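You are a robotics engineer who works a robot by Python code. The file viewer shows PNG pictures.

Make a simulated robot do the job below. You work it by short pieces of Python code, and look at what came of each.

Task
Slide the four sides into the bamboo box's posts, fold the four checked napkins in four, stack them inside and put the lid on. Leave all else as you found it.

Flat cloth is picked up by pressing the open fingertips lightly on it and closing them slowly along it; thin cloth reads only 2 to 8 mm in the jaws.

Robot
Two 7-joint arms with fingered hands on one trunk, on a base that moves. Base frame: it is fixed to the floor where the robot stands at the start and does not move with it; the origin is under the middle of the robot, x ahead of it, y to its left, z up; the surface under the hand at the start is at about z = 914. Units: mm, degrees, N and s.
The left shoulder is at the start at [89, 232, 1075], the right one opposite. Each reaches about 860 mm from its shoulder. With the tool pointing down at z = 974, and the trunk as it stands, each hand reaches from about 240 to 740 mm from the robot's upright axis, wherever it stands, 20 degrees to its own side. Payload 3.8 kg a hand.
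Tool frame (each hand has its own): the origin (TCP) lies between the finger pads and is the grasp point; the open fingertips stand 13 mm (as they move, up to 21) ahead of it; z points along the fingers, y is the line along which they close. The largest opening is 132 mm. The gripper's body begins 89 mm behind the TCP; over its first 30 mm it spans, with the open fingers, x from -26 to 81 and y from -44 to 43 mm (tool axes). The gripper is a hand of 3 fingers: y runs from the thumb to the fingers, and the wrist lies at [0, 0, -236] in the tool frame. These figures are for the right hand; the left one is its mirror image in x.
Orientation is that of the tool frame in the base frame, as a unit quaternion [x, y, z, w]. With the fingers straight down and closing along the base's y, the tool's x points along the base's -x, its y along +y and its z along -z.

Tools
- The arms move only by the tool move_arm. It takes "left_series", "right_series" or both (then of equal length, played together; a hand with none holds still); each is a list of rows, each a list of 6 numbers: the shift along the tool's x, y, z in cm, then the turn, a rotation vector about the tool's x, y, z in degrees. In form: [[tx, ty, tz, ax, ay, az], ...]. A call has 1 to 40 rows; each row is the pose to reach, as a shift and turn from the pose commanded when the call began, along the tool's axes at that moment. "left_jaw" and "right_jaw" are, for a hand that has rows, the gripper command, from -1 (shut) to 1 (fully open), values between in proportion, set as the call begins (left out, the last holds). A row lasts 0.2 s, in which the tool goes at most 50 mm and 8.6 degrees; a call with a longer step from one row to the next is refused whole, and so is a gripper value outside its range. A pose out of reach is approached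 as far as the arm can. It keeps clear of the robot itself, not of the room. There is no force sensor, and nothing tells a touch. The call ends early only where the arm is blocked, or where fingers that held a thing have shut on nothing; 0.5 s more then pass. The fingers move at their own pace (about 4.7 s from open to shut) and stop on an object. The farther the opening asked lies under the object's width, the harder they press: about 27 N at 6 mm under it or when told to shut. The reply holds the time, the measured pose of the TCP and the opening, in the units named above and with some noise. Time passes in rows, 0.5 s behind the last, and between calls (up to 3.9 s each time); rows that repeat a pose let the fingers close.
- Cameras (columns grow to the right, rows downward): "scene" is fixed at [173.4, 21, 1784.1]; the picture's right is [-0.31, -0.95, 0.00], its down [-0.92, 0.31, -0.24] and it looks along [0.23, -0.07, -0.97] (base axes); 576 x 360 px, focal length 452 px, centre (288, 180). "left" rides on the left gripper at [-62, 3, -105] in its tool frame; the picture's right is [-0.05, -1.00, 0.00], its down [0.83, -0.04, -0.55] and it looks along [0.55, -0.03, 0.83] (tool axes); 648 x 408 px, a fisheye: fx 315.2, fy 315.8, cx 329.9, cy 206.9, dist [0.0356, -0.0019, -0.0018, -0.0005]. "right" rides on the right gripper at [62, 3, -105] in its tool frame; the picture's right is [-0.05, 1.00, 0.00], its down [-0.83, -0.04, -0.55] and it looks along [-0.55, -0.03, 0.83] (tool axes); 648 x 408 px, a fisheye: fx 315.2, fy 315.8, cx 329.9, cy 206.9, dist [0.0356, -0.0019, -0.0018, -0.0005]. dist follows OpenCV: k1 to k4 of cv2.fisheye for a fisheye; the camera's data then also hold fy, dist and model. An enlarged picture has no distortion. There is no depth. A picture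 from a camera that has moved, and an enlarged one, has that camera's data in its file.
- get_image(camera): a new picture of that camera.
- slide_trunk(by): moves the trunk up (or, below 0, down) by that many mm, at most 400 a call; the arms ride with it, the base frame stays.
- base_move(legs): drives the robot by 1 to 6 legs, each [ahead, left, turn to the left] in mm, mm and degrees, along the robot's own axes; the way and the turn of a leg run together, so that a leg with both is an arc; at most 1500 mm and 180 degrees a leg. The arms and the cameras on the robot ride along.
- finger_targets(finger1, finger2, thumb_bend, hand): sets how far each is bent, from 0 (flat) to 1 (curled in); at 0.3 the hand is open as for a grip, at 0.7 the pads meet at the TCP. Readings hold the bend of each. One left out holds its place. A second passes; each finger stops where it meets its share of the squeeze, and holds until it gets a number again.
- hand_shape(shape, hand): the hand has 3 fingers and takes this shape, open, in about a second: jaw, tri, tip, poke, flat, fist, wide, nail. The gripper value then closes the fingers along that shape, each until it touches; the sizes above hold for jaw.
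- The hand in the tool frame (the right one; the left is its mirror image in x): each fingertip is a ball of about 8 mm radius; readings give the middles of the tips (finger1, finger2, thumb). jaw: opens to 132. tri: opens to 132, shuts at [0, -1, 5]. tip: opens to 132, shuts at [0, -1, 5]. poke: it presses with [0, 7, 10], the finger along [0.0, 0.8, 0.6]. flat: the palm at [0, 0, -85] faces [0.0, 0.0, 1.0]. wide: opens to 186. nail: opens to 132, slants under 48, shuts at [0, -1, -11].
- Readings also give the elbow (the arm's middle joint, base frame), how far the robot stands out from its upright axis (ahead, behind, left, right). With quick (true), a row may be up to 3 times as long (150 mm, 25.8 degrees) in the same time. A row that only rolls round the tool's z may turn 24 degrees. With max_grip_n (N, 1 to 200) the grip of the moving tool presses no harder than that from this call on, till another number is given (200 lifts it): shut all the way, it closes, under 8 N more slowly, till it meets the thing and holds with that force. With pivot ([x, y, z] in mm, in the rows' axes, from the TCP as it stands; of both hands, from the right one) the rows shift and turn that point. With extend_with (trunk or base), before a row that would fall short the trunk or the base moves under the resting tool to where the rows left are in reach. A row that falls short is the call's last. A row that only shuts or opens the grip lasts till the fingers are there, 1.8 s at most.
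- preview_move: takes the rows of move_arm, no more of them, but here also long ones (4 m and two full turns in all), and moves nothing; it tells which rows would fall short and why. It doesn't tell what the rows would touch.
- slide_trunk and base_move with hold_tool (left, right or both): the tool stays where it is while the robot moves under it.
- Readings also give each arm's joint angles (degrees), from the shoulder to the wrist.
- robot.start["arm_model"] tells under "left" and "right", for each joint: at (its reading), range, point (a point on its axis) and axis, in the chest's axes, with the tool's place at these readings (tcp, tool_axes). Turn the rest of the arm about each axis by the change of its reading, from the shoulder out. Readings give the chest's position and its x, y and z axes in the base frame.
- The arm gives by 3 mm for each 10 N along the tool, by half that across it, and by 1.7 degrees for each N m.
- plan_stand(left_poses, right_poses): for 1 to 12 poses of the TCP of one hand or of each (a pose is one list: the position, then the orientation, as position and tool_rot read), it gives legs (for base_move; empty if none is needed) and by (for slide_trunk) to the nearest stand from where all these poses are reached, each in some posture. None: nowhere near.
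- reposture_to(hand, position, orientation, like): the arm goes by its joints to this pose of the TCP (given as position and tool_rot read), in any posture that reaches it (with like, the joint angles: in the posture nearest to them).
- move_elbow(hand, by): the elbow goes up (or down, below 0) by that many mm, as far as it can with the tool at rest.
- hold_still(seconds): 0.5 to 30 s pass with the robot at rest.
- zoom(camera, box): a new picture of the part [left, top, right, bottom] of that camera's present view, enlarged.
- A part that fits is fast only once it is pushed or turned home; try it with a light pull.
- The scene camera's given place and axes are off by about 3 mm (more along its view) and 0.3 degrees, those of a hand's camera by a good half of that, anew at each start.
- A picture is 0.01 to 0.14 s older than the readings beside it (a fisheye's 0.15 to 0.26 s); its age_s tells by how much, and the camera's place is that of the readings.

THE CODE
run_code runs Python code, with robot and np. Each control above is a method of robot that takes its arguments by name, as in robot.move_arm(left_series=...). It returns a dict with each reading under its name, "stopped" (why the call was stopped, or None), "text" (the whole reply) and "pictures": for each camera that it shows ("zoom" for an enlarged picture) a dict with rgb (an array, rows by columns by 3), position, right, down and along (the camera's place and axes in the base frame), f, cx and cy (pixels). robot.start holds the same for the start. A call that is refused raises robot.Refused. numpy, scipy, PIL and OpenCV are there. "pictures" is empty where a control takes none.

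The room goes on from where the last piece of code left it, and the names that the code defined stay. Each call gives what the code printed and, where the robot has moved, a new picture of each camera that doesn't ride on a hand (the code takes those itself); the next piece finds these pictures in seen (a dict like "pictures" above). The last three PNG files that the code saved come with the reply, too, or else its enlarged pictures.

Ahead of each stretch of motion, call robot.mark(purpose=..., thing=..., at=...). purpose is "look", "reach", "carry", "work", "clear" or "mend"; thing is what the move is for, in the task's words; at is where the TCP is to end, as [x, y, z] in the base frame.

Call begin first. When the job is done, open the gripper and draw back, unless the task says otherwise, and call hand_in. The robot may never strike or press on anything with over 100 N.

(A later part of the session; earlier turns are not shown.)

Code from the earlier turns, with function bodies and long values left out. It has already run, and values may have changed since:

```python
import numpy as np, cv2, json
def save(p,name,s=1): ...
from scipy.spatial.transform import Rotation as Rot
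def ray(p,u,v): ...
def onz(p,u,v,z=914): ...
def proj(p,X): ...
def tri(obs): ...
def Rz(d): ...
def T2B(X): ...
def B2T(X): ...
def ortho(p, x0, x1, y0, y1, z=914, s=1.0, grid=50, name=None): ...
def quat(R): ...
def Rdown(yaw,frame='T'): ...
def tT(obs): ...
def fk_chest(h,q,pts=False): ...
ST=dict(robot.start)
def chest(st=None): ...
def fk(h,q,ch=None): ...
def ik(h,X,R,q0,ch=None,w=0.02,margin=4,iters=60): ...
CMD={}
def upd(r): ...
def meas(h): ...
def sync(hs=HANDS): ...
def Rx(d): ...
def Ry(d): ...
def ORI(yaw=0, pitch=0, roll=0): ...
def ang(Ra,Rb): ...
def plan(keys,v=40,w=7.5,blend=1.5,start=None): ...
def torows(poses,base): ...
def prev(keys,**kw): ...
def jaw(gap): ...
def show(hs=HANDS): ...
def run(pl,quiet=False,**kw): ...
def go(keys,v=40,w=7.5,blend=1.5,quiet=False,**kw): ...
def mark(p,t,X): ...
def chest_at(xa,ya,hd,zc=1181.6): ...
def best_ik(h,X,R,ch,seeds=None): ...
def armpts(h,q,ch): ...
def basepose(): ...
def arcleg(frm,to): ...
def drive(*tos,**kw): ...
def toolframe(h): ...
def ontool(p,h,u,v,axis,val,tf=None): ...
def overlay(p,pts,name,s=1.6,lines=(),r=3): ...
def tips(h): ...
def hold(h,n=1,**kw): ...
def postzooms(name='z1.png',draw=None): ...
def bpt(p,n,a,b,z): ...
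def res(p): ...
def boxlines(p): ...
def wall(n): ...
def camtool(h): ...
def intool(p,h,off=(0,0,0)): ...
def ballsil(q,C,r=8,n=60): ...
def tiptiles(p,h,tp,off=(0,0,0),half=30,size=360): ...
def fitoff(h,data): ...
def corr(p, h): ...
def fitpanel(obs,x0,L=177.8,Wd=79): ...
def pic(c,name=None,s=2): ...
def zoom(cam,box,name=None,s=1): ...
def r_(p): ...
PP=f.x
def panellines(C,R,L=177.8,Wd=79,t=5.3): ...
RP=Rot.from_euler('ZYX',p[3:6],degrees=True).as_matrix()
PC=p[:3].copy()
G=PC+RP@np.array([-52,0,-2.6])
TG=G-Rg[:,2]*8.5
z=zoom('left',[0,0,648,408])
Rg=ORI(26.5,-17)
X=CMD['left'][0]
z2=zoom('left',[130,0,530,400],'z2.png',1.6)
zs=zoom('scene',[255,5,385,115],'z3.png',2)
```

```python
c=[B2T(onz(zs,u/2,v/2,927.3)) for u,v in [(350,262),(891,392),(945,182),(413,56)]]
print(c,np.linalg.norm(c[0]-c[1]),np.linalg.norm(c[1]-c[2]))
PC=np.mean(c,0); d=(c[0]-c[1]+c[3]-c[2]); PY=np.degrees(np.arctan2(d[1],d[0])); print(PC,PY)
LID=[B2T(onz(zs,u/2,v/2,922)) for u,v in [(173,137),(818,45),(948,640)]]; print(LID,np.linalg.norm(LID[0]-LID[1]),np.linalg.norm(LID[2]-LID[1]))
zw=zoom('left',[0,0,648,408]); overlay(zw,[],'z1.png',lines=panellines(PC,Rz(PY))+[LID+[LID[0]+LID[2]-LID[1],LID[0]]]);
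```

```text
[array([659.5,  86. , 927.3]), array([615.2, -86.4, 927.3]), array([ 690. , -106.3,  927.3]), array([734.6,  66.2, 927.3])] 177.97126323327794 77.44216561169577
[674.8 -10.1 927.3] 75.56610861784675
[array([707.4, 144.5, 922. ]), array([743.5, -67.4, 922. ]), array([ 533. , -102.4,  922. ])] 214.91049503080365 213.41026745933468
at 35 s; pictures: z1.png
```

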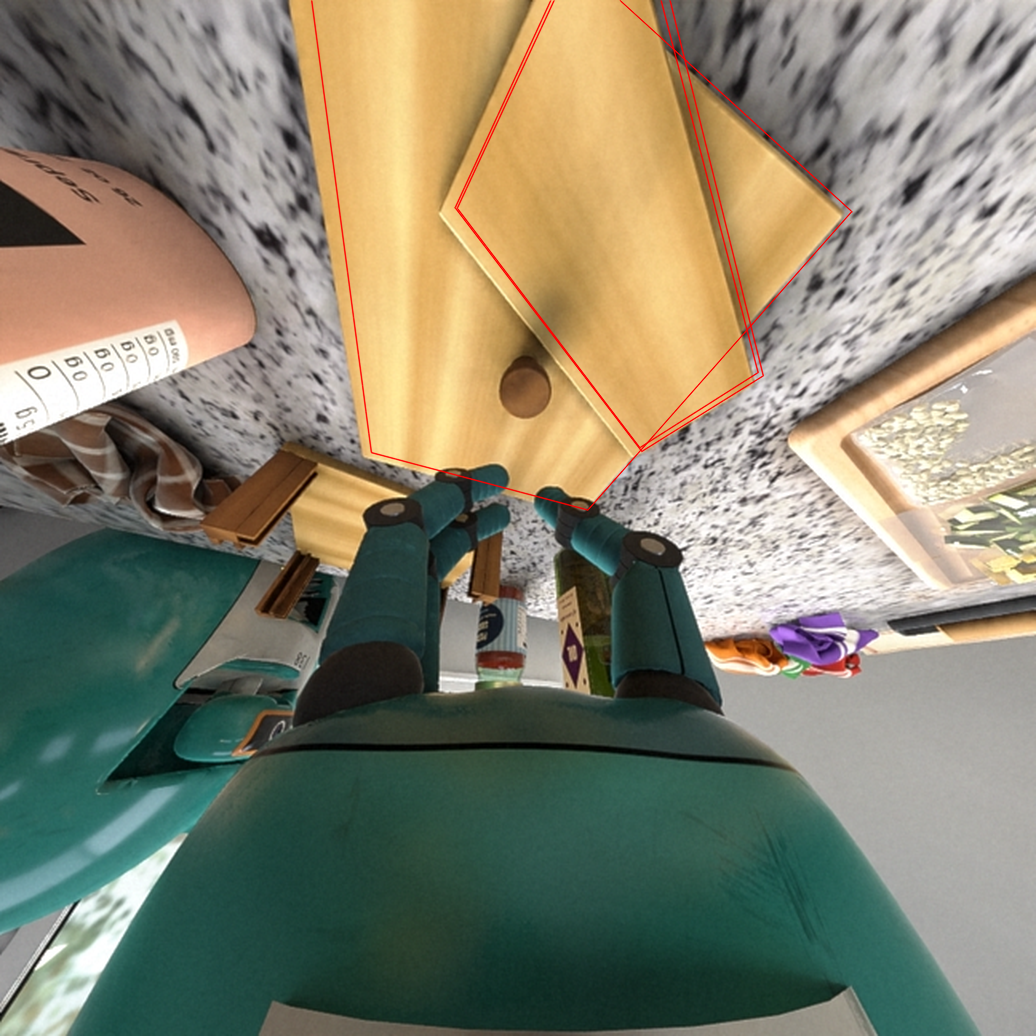

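```python
ul=np.array([np.cos(np.radians(PY)),np.sin(np.radians(PY)),0])
G=PC-54*ul; print(G)
mark('mend','first side',(G[0],G[1],960))
drive((-12,150,-55),hold_tool='left')
Rg=ORI(PY-180,0)
K=[dict(left=((620,-30,1000),ORI(-45,-4)),w=8.4),dict(left=((G[0],G[1],960),Rg),w=8.4)]
pl=prev(K)
pl2=prev(K+[dict(left=((G[0],G[1],930),Rg)),dict(left=(G-55*ul+[0,0,0],Rg))])
```

```text
[661.4 -62.4 927.3]
stopped None base [-16.2 149.3 -55.2] chest [31.4, 160.9, 1182.1] out [510.0, 280.0, 590.0, 620.0]
left T [ 587.3   11.7 1011.4] err [0. 0. 0.] aerr 0.0 gap 0.0 q [ 74  86 -64  82 -65  88   5] elb [ 514.  311. 1236.]
right T [-226.7 -305.3 1252.4] err [0. 0. 0.] aerr 0.0 gap 132.0 q [ 109  123  -54  122  117 -110  -41] elb [-472. -134. 1299.]
18 rows: every row is in reach
20 rows: every row is in reach
at 38 s; pictures: scene
```

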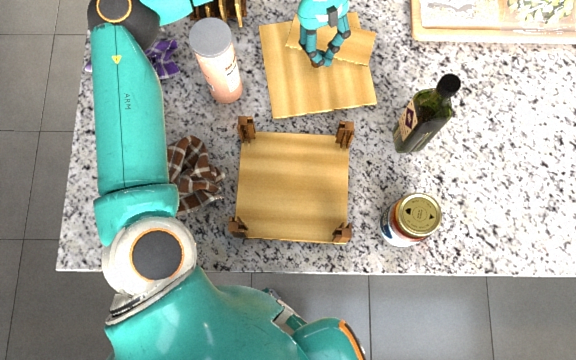

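```python
run(pl,left_jaw=jaw(100),max_grip_n=200)
```

```text
left T [661.5 -61.9 959.9] err [ 0.1  0.5 -0.1] aerr 0.3 gap 99.0 q [  79   65  -65   59  -89   90 -129] elb [ 514.  198. 1196.]
at 42 s; pictures: scene
```

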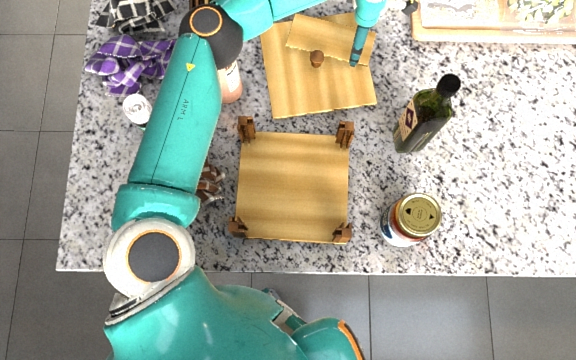

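```python
LIDL=[LID+[LID[0]+LID[2]-LID[1],LID[0]]]
z2=zoom('left',[130,0,530,400]); overlay(z2,tips('left'),'z2.png',lines=panellines(PC,Rz(PY))+LIDL);
zw=zoom('left',[0,0,648,408]); overlay(zw,[],'z1.png',lines=panellines(PC,Rz(PY))+LIDL);
zs=zoom('scene',[255,0,405,115]); overlay(zs,tips('left'),'z3.png',2);
print(ST['left_fingertips'],ST['left_finger_gap'])
```

```text
[[-12.3, 58.3, 5.5], [11.7, 57.7, 4.5], [-0.2, -59.0, 4.0]] 99.0
at 42 s; pictures: z2.png, z1.png, z3.png
```

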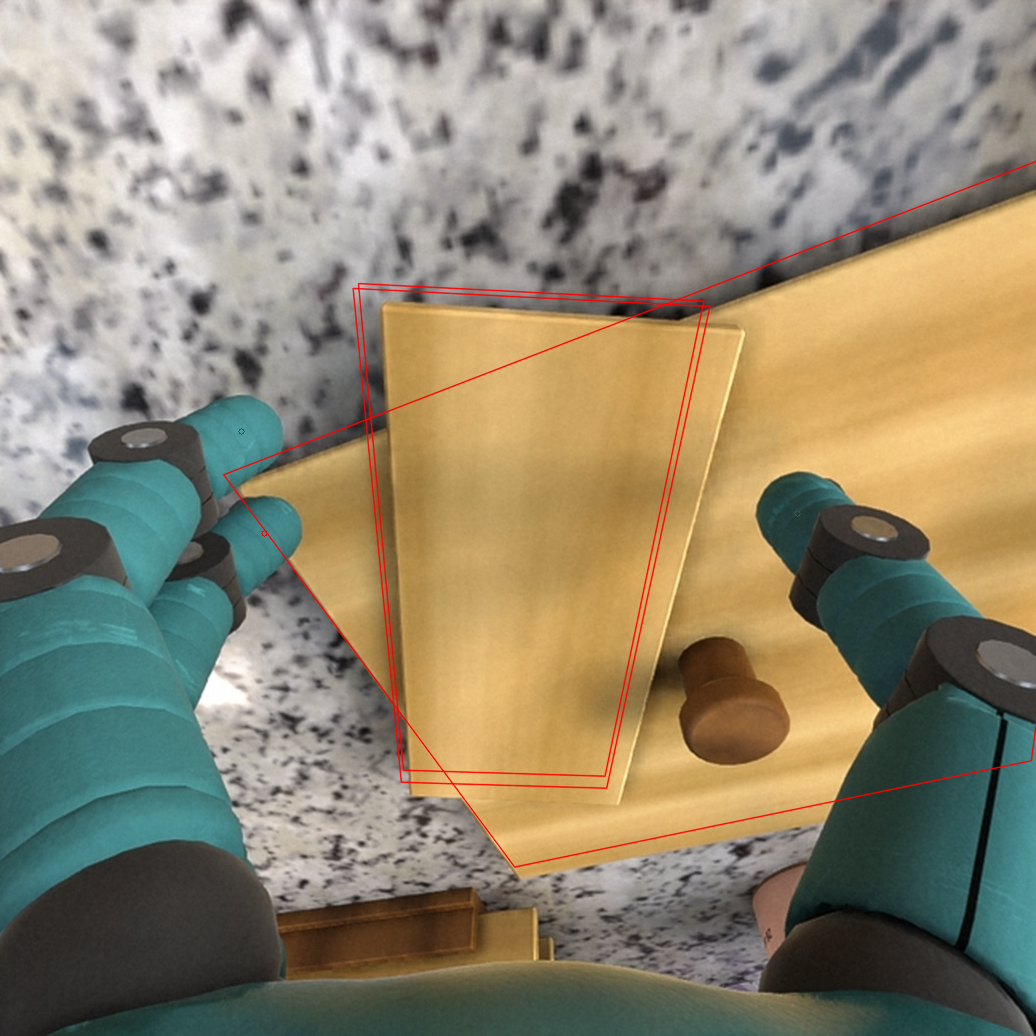

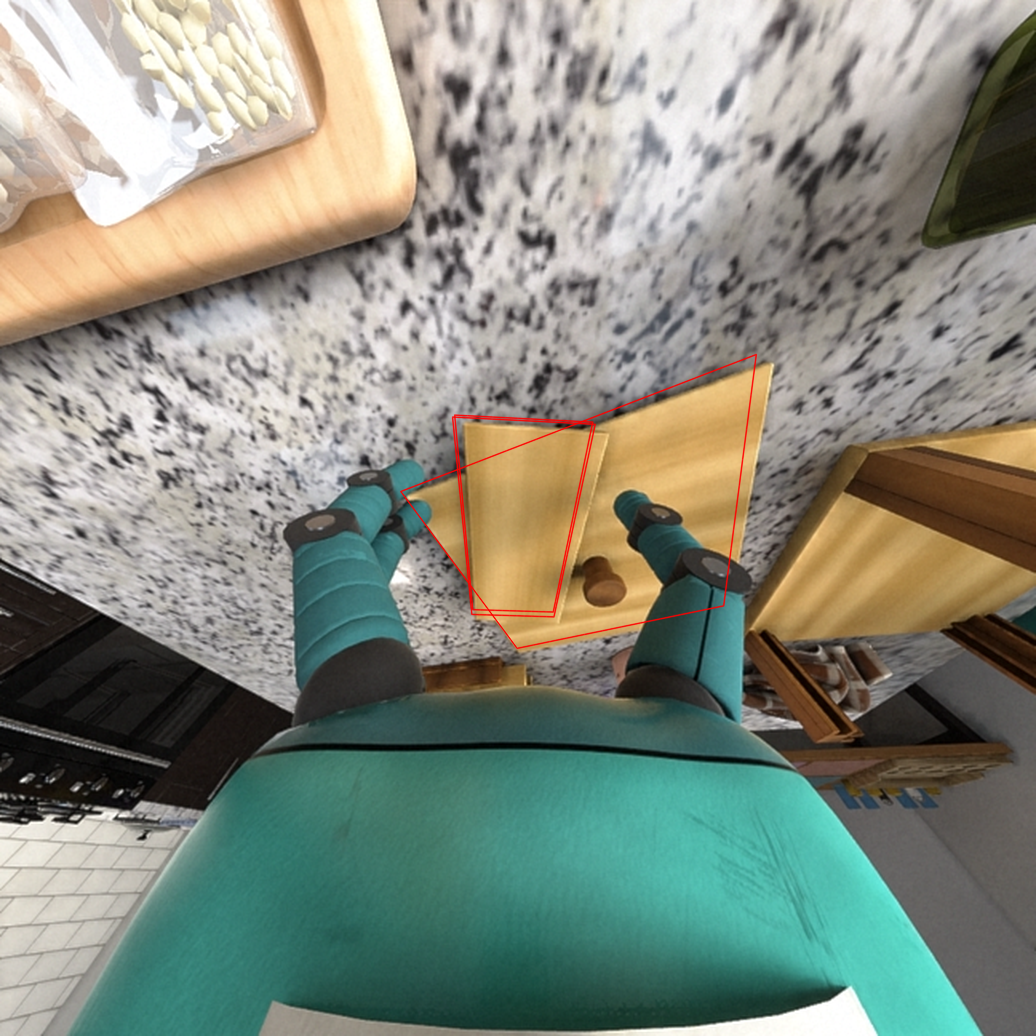

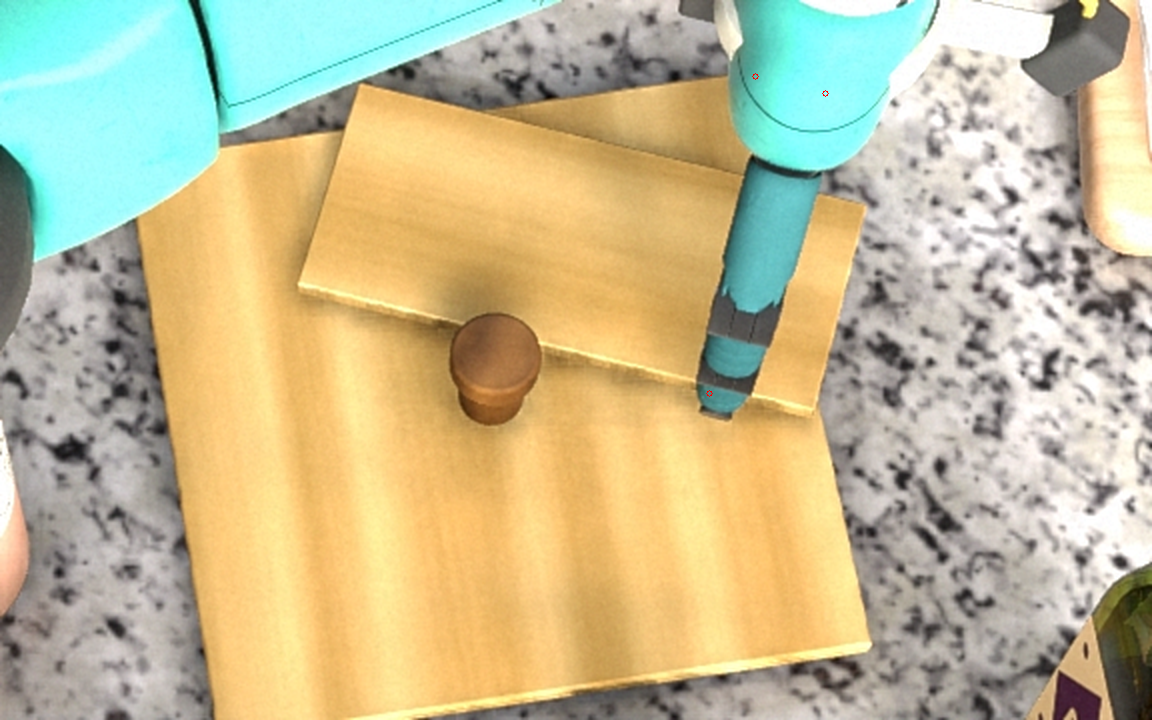

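```python
p,e=fitpanel([(z2,-1,-1,383/1.6,305/1.6),(z2,-1,1,745/1.6,328/1.6),(z2,1,-1,410/1.6,796/1.6),(z2,1,1,619/1.6,804/1.6)],[*PC,PY,0,0],Wd=78); print(p,e)
for zt in (924,927,930,933):
    c=[B2T(onz(z2,u/1.6,v/1.6,zt)) for u,v in [(383,305),(745,328),(619,804),(410,796)]]
    print(zt,np.mean(c,0),[round(float(np.linalg.norm(c[i]-c[(i+1)%4])),1) for i in range(4)])
```

```text
[669.7  -6.5 933.1  74.7   0.5  -0. ] 1.072137678275724
924 [670.9   0.9 924. ] [83.7, 188.1, 84.3, 187.8]
927 [670.5  -1.8 927. ] [81.9, 184.2, 82.6, 183.9]
930 [670.   -4.4 930. ] [80.2, 180.3, 80.8, 180.0]
933 [669.6  -7.  933. ] [78.4, 176.4, 79.1, 176.1]
at 42 s; pictures: none, as the robot has not moved
```

```python
PC=np.array([669.8,-6,932]); PY=74.9; ul=np.array([np.cos(np.radians(PY)),np.sin(np.radians(PY)),0]); G=PC-54*ul; Rg=ORI(PY-180,0)
go([dict(left=((G[0],G[1],946),Rg),v=12),dict(left=((G[0],G[1],938),Rg),v=5)],blend=1)
print(ST['left_fingertips'],ST['left_bend'])
z2=zoom('left',[130,0,530,400]); overlay(z2,tips('left'),'z2.png',lines=panellines(PC,Rz(PY)));
```

```text
left T [655.8 -57.4 939.4] err [0.1 0.7 1.4] aerr 0.1 gap 99.0 q [  76   66  -65   62  -90   88 -128] elb [ 515.  207. 1187.]
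[[-12.3, 58.3, 5.5], [11.7, 57.7, 4.5], [-0.2, -59.0, 4.0]] [0.4, 0.4, 0.4]
at 44 s; pictures: scene, z2.png
```

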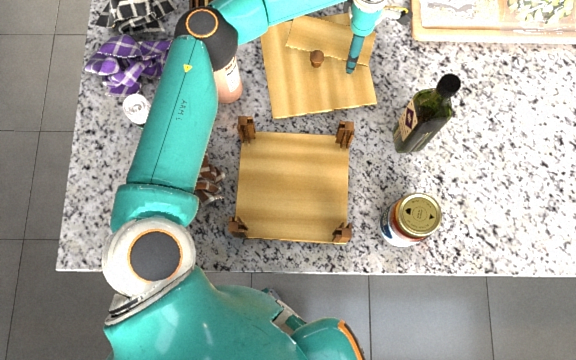

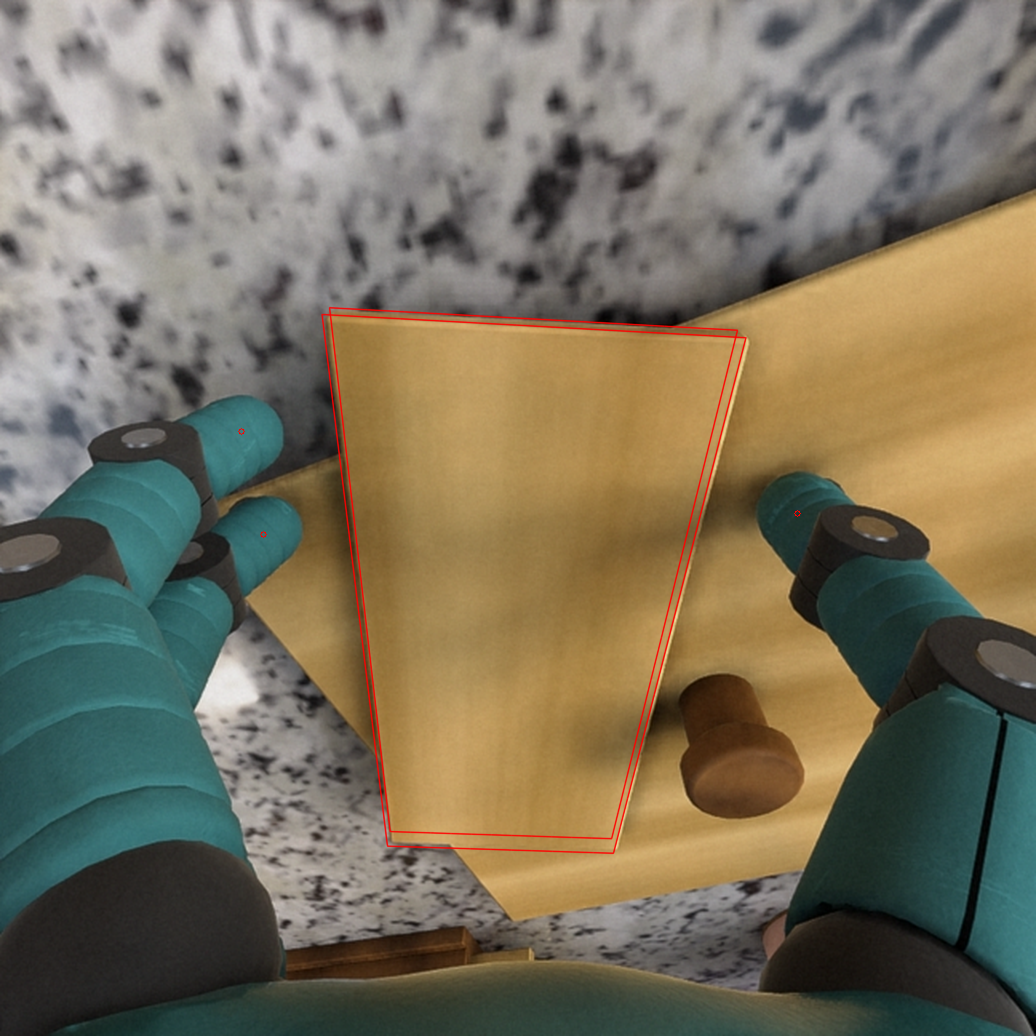

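```python
go([dict(left=((G[0],G[1],939.2),None),n=1)],blend=0.01,left_jaw=-1,max_grip_n=6)
print(ST['left_fingertips'])
```

```text
left T [655.8 -57.2 940.2] err [0.1 1.  1. ] aerr 0.1 gap 72.0 q [  76   66  -65   62  -90   88 -128] elb [ 515.  207. 1188.]
[[-11.6, 42.2, 4.3], [12.5, 42.1, 5.3], [-0.2, -47.5, 3.5]]
at 47 s; pictures: scene
```

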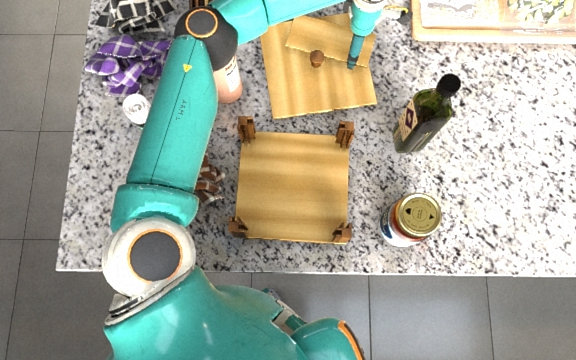

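```python
z2=zoom('left',[130,0,530,400]); overlay(z2,tips('left'),'z2.png',lines=panellines(PC,Rz(PY)));
zs=zoom('scene',[320,20,400,90],'z3.png',2)
r=robot.preview_move(left_series=[[0,0,0,0,0,0]]); print(r['text'])
```

```text
every row is in reach
left fingertips at the last pose, as now bent (base frame): [[630.0, -300.0, 934.0], [644.0, -280.0, 934.0], [562.0, -239.0, 935.0]]
at 47 s; pictures: scene, z2.png, z3.png
```

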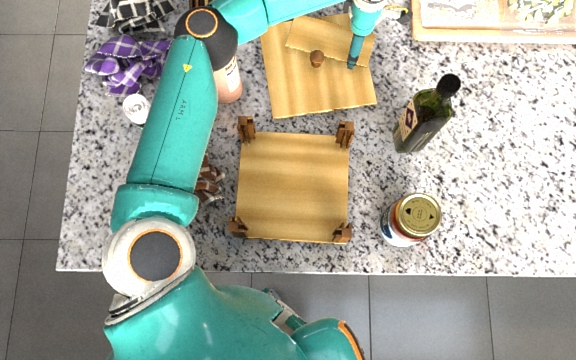

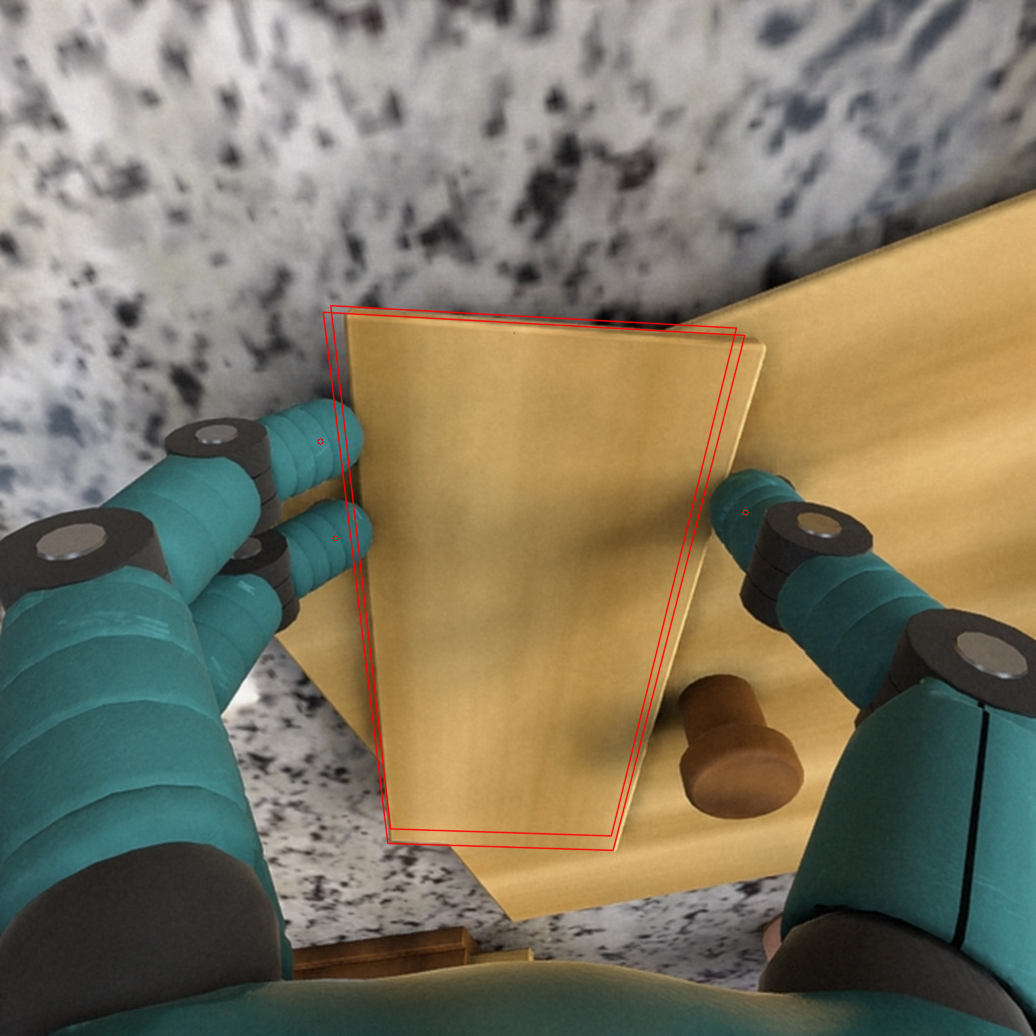

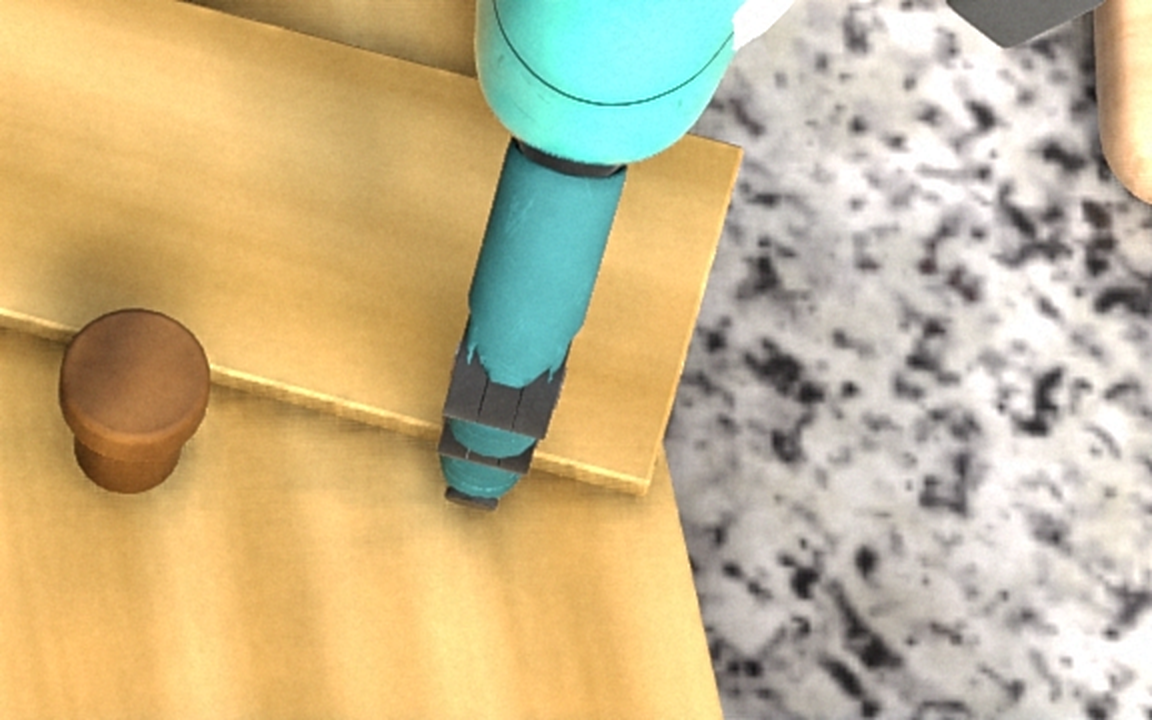

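```python
X=CMD['left'][0]
go([dict(left=(X-55*ul+[2,0,0.3],None),v=9)],blend=2)
print(ST['left_fingertips'])
z2=zoom('left',[130,0,530,400]); overlay(z2,tips('left'),'z2.png');
zs=zoom('scene',[275,0,425,115],'z3.png',2)
```

```text
left T [ 643.3 -110.1  940.3] err [-0.1  1.2  0.8] aerr 0.3 gap 57.0 q [  81   56  -66   51  -91   89 -128] elb [ 499.  150. 1183.]
[[-11.5, 32.4, 4.0], [12.2, 36.9, 5.6], [0.1, -39.2, 3.0]]
at 49 s; pictures: scene, z2.png, z3.png
```

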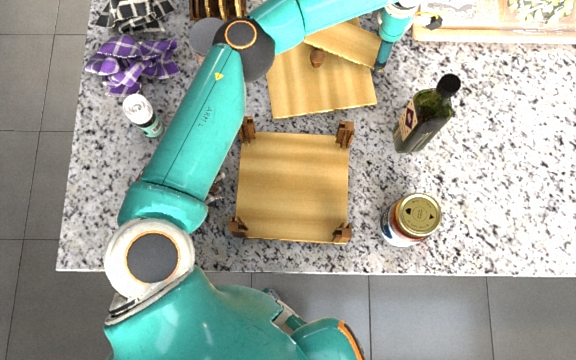

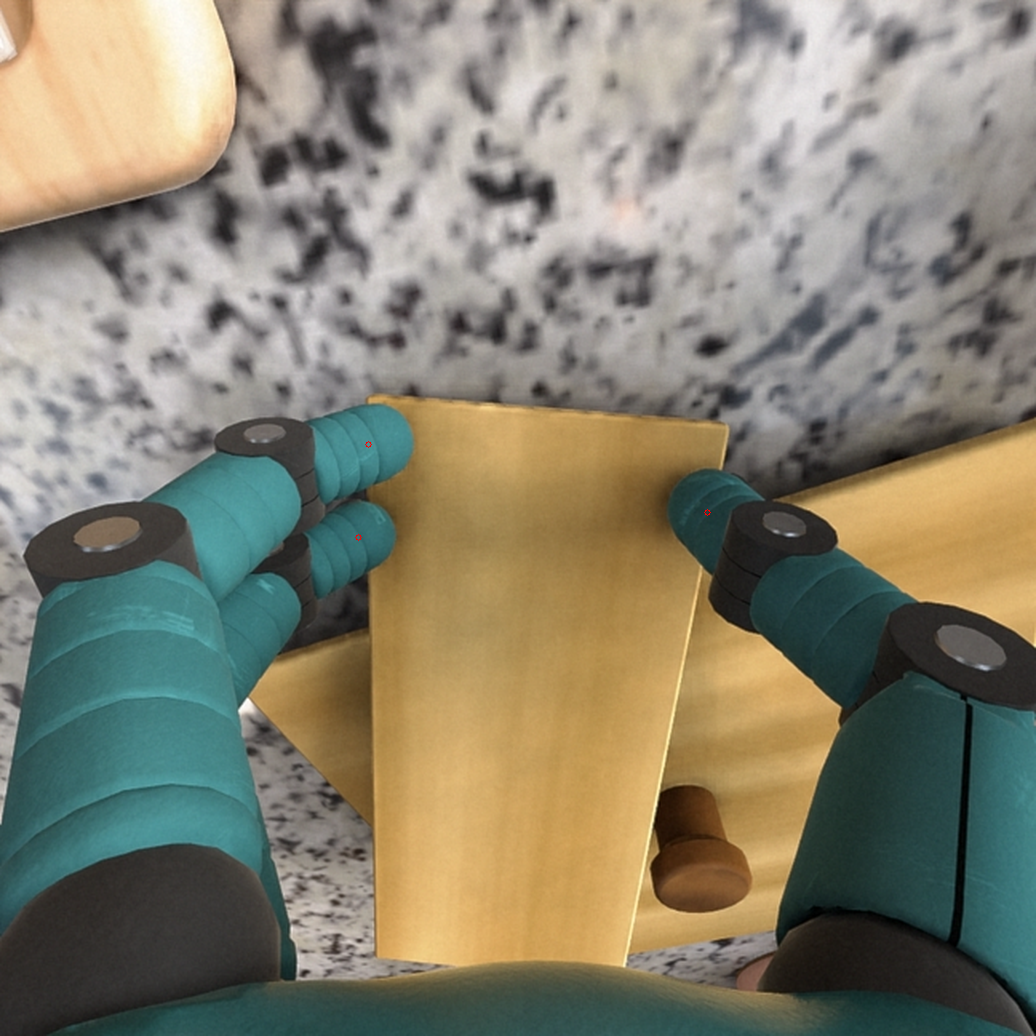

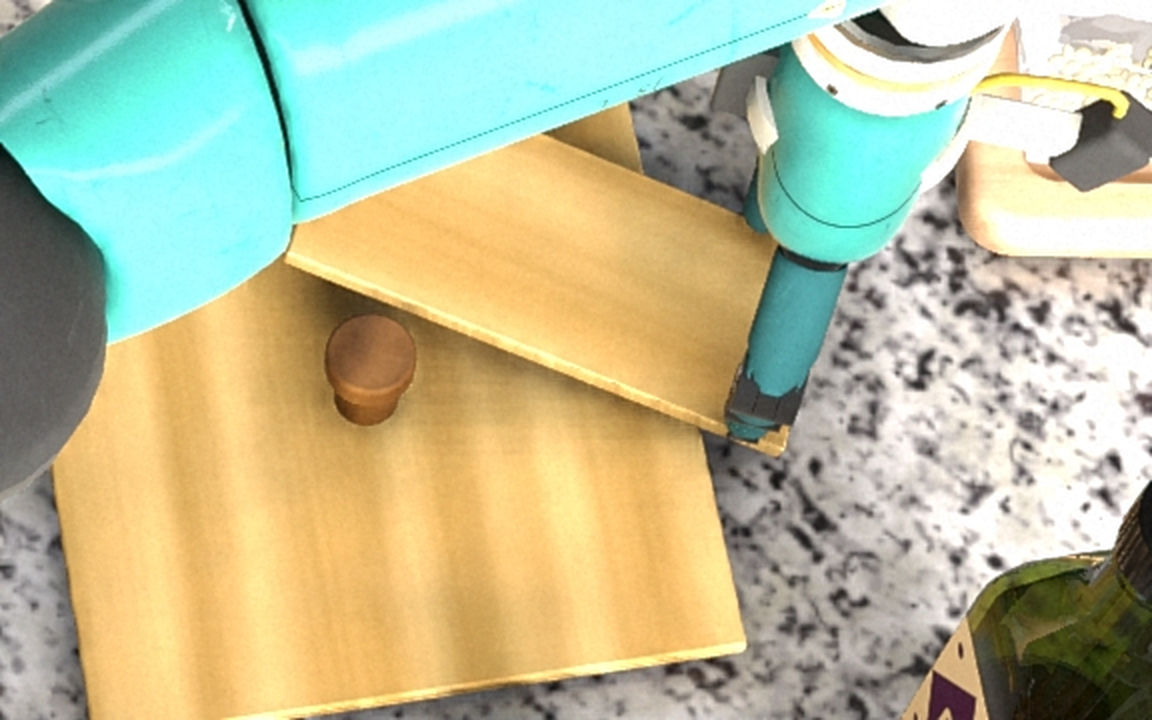

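```python
X=CMD['left'][0]
go([dict(left=(X+[0,0,8],None),v=3)],left_jaw=jaw(98),max_grip_n=200)
```

```text
left T [ 643.4 -110.7  947.9] err [-0.   0.6  0.4] aerr 0.2 gap 98.2 q [  82   57  -66   52  -91   90 -128] elb [ 500.  152. 1187.]
at 51 s; pictures: scene
```

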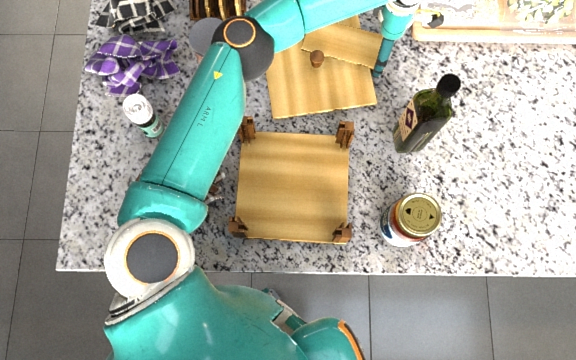

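```python
z2=zoom('left',[130,0,530,400]); overlay(z2,tips('left'),'z2.png');
zs=zoom('scene',[275,0,425,115],'z3.png',2)
```

```text
at 51 s; pictures: z2.png, z3.png
```

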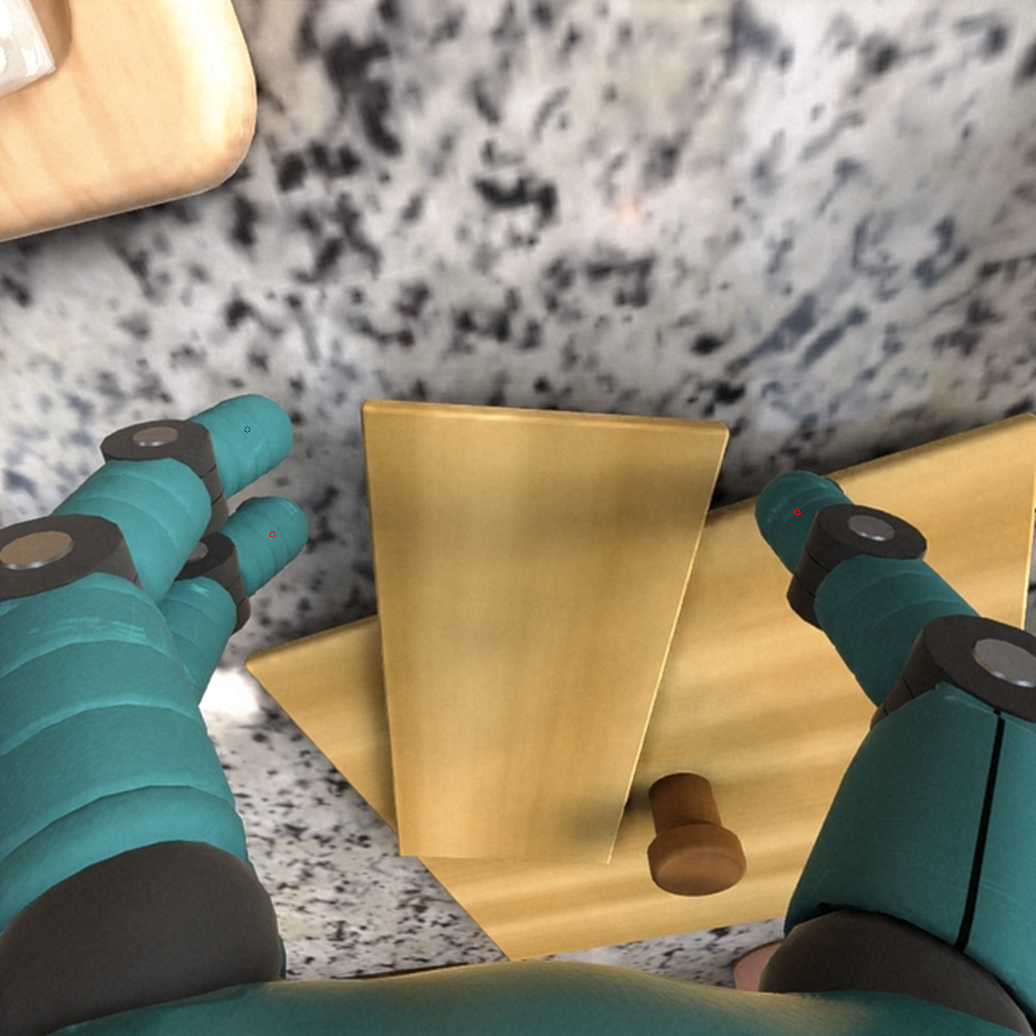

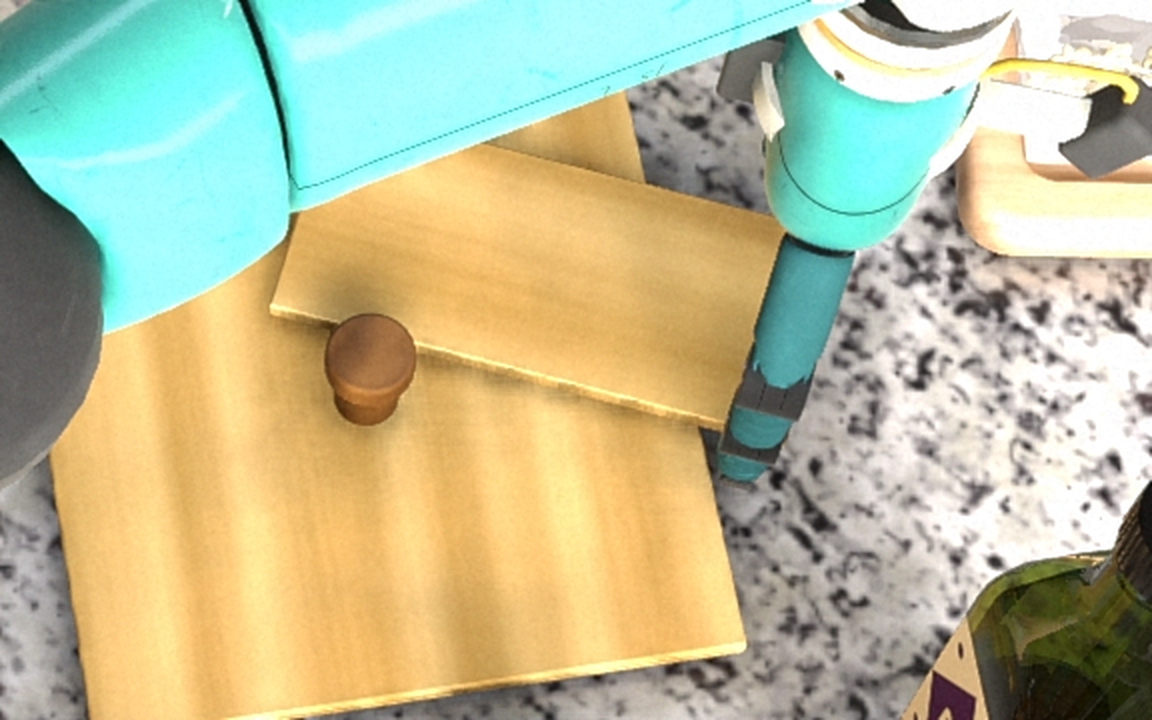

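```python
c=[B2T(onz(z2,u/1.6,v/1.6,932)) for u,v in [(363,409),(728,431),(610,863),(399,853)]]
print(c,[round(float(np.linalg.norm(c[i]-c[(i+1)%4])),1) for i in range(4)])
PC=np.mean(c,0); d=c[3]-c[0]+c[2]-c[1]; PY=np.degrees(np.arctan2(d[1],d[0])); ul=d/np.linalg.norm(d); END=(c[0]+c[1])/2; print(PC,PY,END)
le=[B2T(onz(z2,u/1.6,v/1.6,926.5)) for u,v in [(1030,423),(708,522),(378,624),(247,666)]]; print(le)
nl=np.cross((le[3]-le[0])/np.linalg.norm(le[3]-le[0]),[0,0,1]); print(nl)
X,R=CMD['left']
for gap in (98,88,79):
    th=X+R@np.array([0,-gap/2-9,4]); print(gap,'thumb centre from lid edge',(th-le[1])@nl)
print('TCP from end',(X-END)@ul,'lateral',(X-END)@np.cross([0,0,1],ul))
```

```text
[array([ 674.1, -133.6,  932. ]), array([ 597.2, -112. ,  932. ]), array([645.2,  59.6, 932. ]), array([722.3,  36. , 932. ])] [79.9, 178.1, 80.6, 176.4]
[659.7 -37.5 932. ] 74.26929627553139 [ 635.7 -122.8  932. ]
[array([528.4, -96.8, 926.5]), array([601.2, -85.2, 926.5]), array([694.2, -70.1, 926.5]), array([738.3, -62.5, 926.5])]
[ 0.2 -1.   0. ]
98 thumb centre from lid edge 8.554305475318547
88 thumb centre from lid edge 10.619725397831647
79 thumb centre from lid edge 12.478603328093438
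TCP from end 13.250410014649937 lateral -4.298371078794524
at 51 s; pictures: none, as the robot has not moved
```

```python
G=END+17*ul; Rg=ORI(PY-180,0)
go([dict(left=((G[0],G[1],946),Rg),n=2),dict(left=((G[0],G[1],930.8),Rg),v=6)],blend=1,left_jaw=jaw(89))
hold('left',1,left_jaw=-1,max_grip_n=8)
print(ST['left_fingertips'])
z2=zoom('left',[130,0,530,400]); overlay(z2,tips('left'),'z2.png');
```

```text
left T [ 639.9 -106.4  935.8] err [-0.4  0.1  5. ] aerr 0.7 gap 88.2 q [  80   57  -66   53  -91   89 -128] elb [ 501.  156. 1181.]
left T [ 638.2 -106.1  935.6] err [-2.1  0.4  4.8] aerr 0.6 gap 68.2 q [  80   57  -66   54  -91   89 -128] elb [ 502.  158. 1181.]
[[-12.2, 36.9, 4.7], [11.2, 40.9, 4.9], [0.3, -47.1, 3.9]]
at 55 s; pictures: scene, z2.png
```

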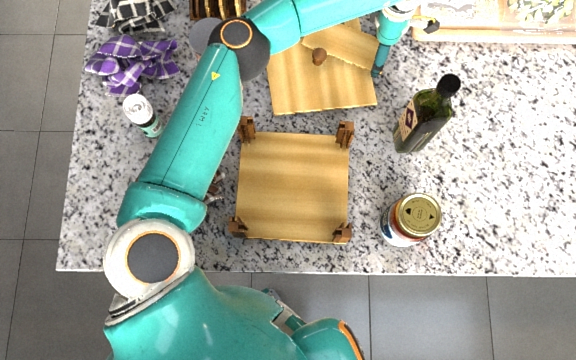

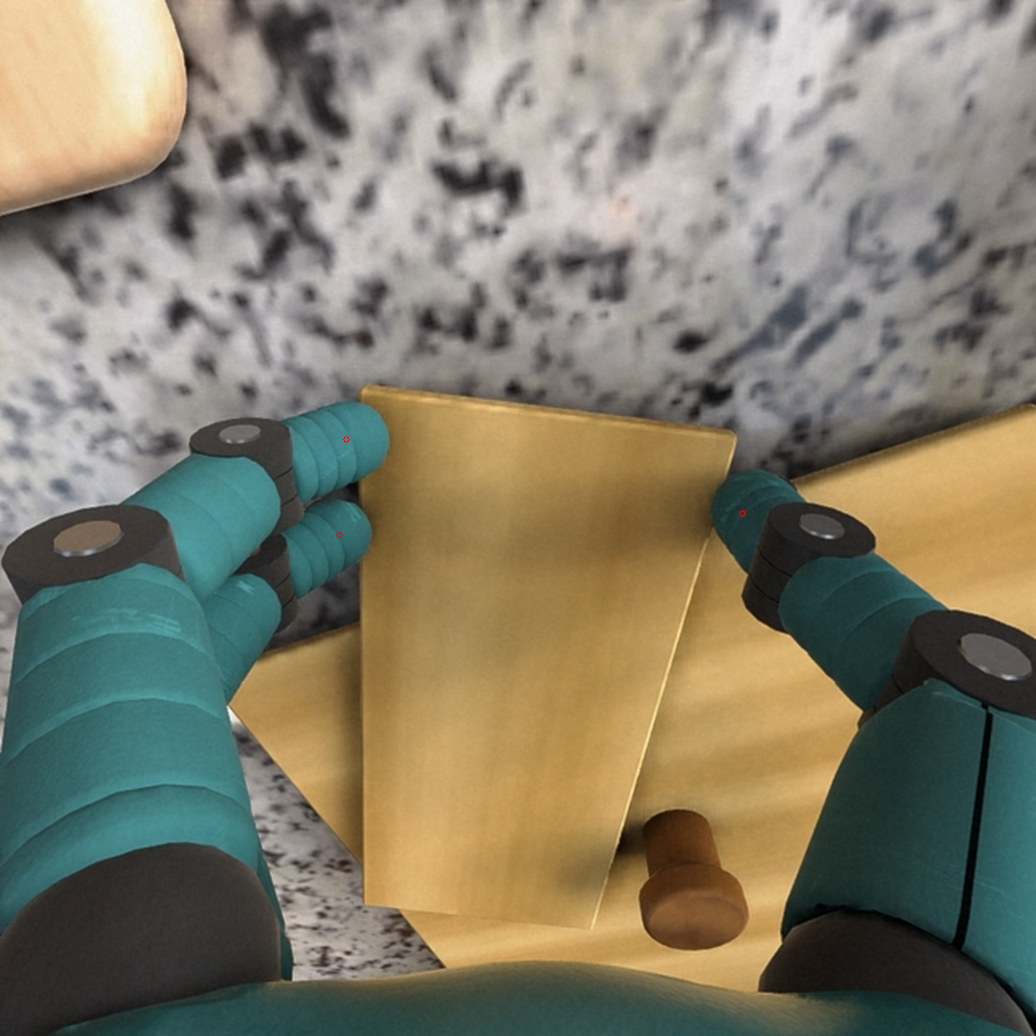

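```python
def sweep(pa,pb,box,zs_):
    out=[]
    for zz in zs_:
        A=[cv2.cvtColor(ortho(p,*box,z=zz,s=1.5,grid=0),cv2.COLOR_RGB2GRAY).astype(np.float32) for p in (pa,pb)]
        A=[cv2.GaussianBlur(a,(0,0),1.2)-cv2.GaussianBlur(a,(0,0),8) for a in A]
        out.append(float((A[0]*A[1]).sum()/np.sqrt((A[0]**2).sum()*(A[1]**2).sum())))
    i=int(np.argmax(out)); return zs_[i],round(out[i],2)
zw2=zoom('left',[0,0,648,408])
zr=np.arange(908,930,.5)
print(sweep(zw,zw2,(560,660,-200,-150),zr),sweep(zw,zw2,(520,580,-170,-120),zr),sweep(zw,z2,(580,660,-185,-150),zr))
zz=zoom('left',[360,170,500,290],'z1.png',1.6)
zs=zoom('scene',[340,30,400,110],'z3.png',2)
```

```text
(np.float64(915.0), 0.95) (np.float64(913.0), 0.92) (np.float64(914.0), 0.79)
at 55 s; pictures: z1.png, z3.png
```

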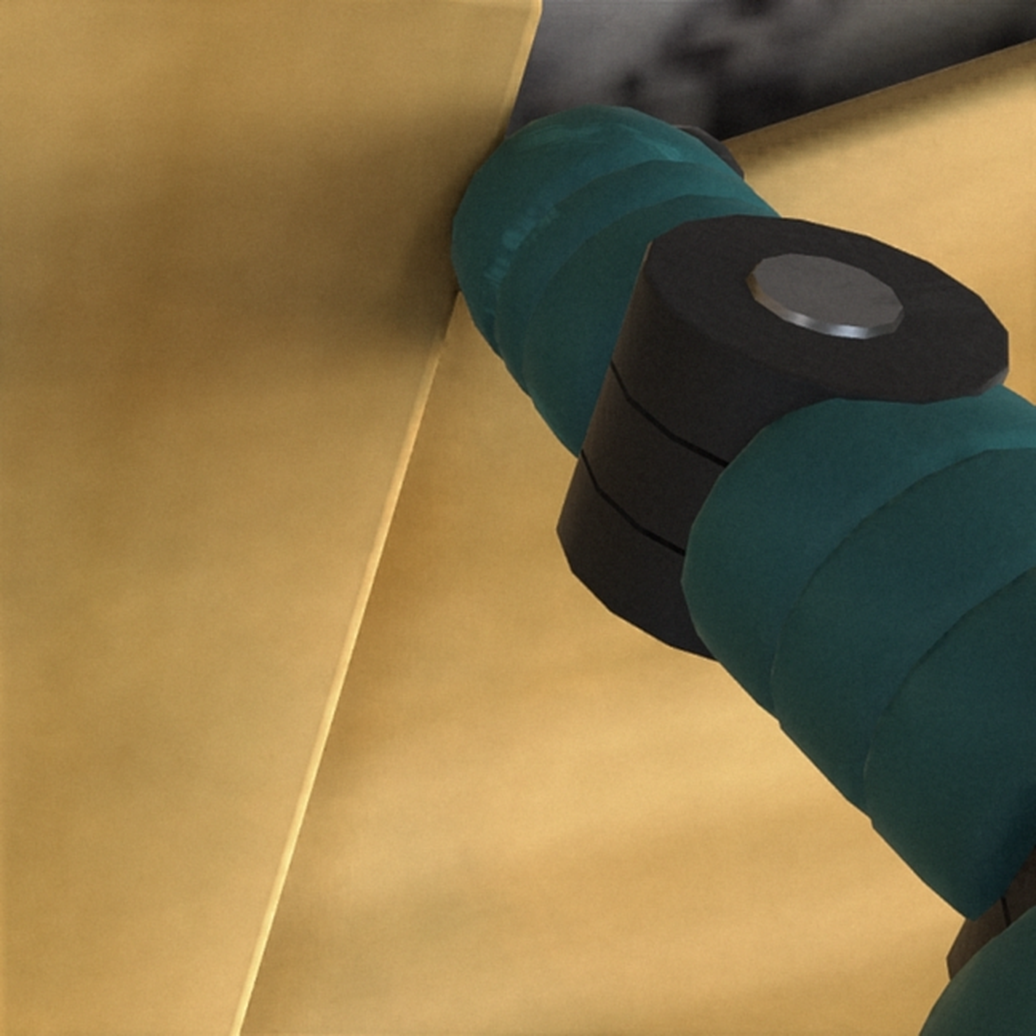

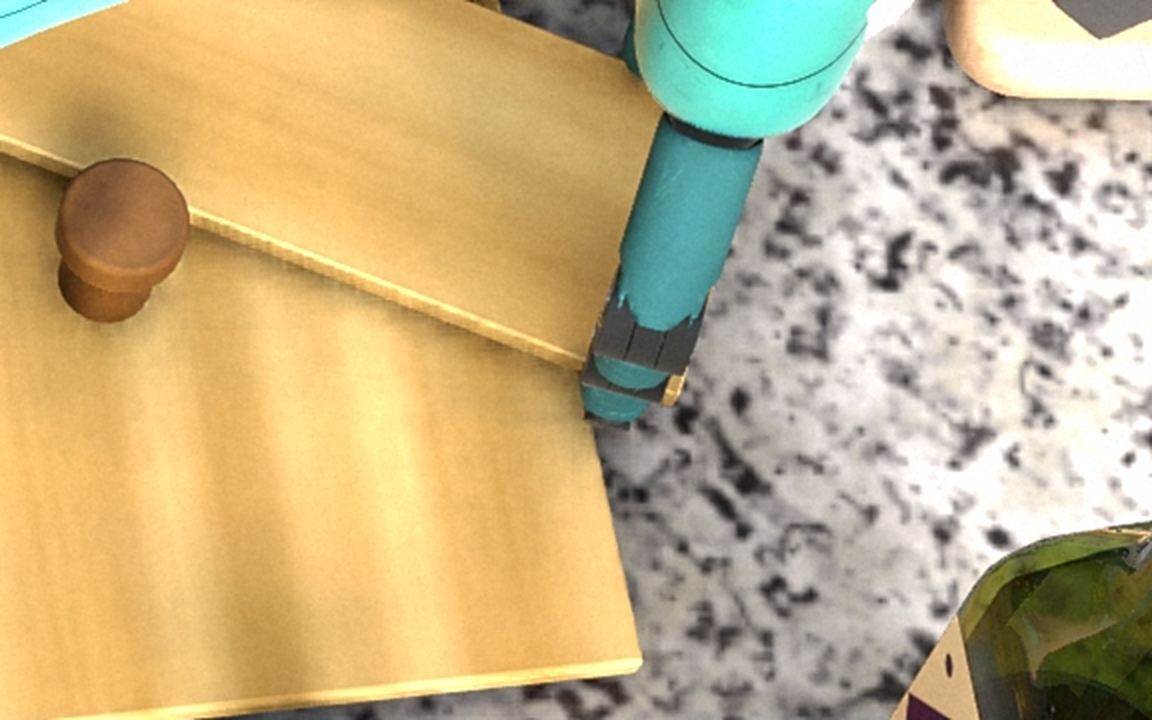

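```python
p,e=fitpanel([(z2,-1,-1,362/1.6,392/1.6),(z2,-1,1,737/1.6,436/1.6),(z2,1,1,595/1.6,928/1.6),(z2,1,-1,365/1.6,903/1.6)],[*PC,PY,0,0],Wd=79.5); print(p,e)
PY=p[3]; ul=np.array([np.cos(np.radians(PY)),np.sin(np.radians(PY)),0]); C=p[:3]+10*ul
X=CMD['left'][0]
go([dict(left=((X[0],X[1],953),None),v=14),dict(left=((C[0],C[1],951),ORI(PY-180,0)),v=25)],left_jaw=jaw(44),max_grip_n=200)
z2=zoom('left',[130,0,530,400]); overlay(z2,tips('left'),'z2.png');
```

```text
[658.1 -37.5 932.6  71.   -5.8   3.4] 0.5505567829636621
STOPPED stopped in row 5 (left hand): the held thing left the tool; the commanded pose is now the measured one
left T [651.2 -65.5 953.3] err [0. 0. 0.] aerr 0.0 gap 43.8 q [  78   65  -65   62  -90   89 -129] elb [ 514.  201. 1193.]
at 56 s; pictures: scene, z2.png
```

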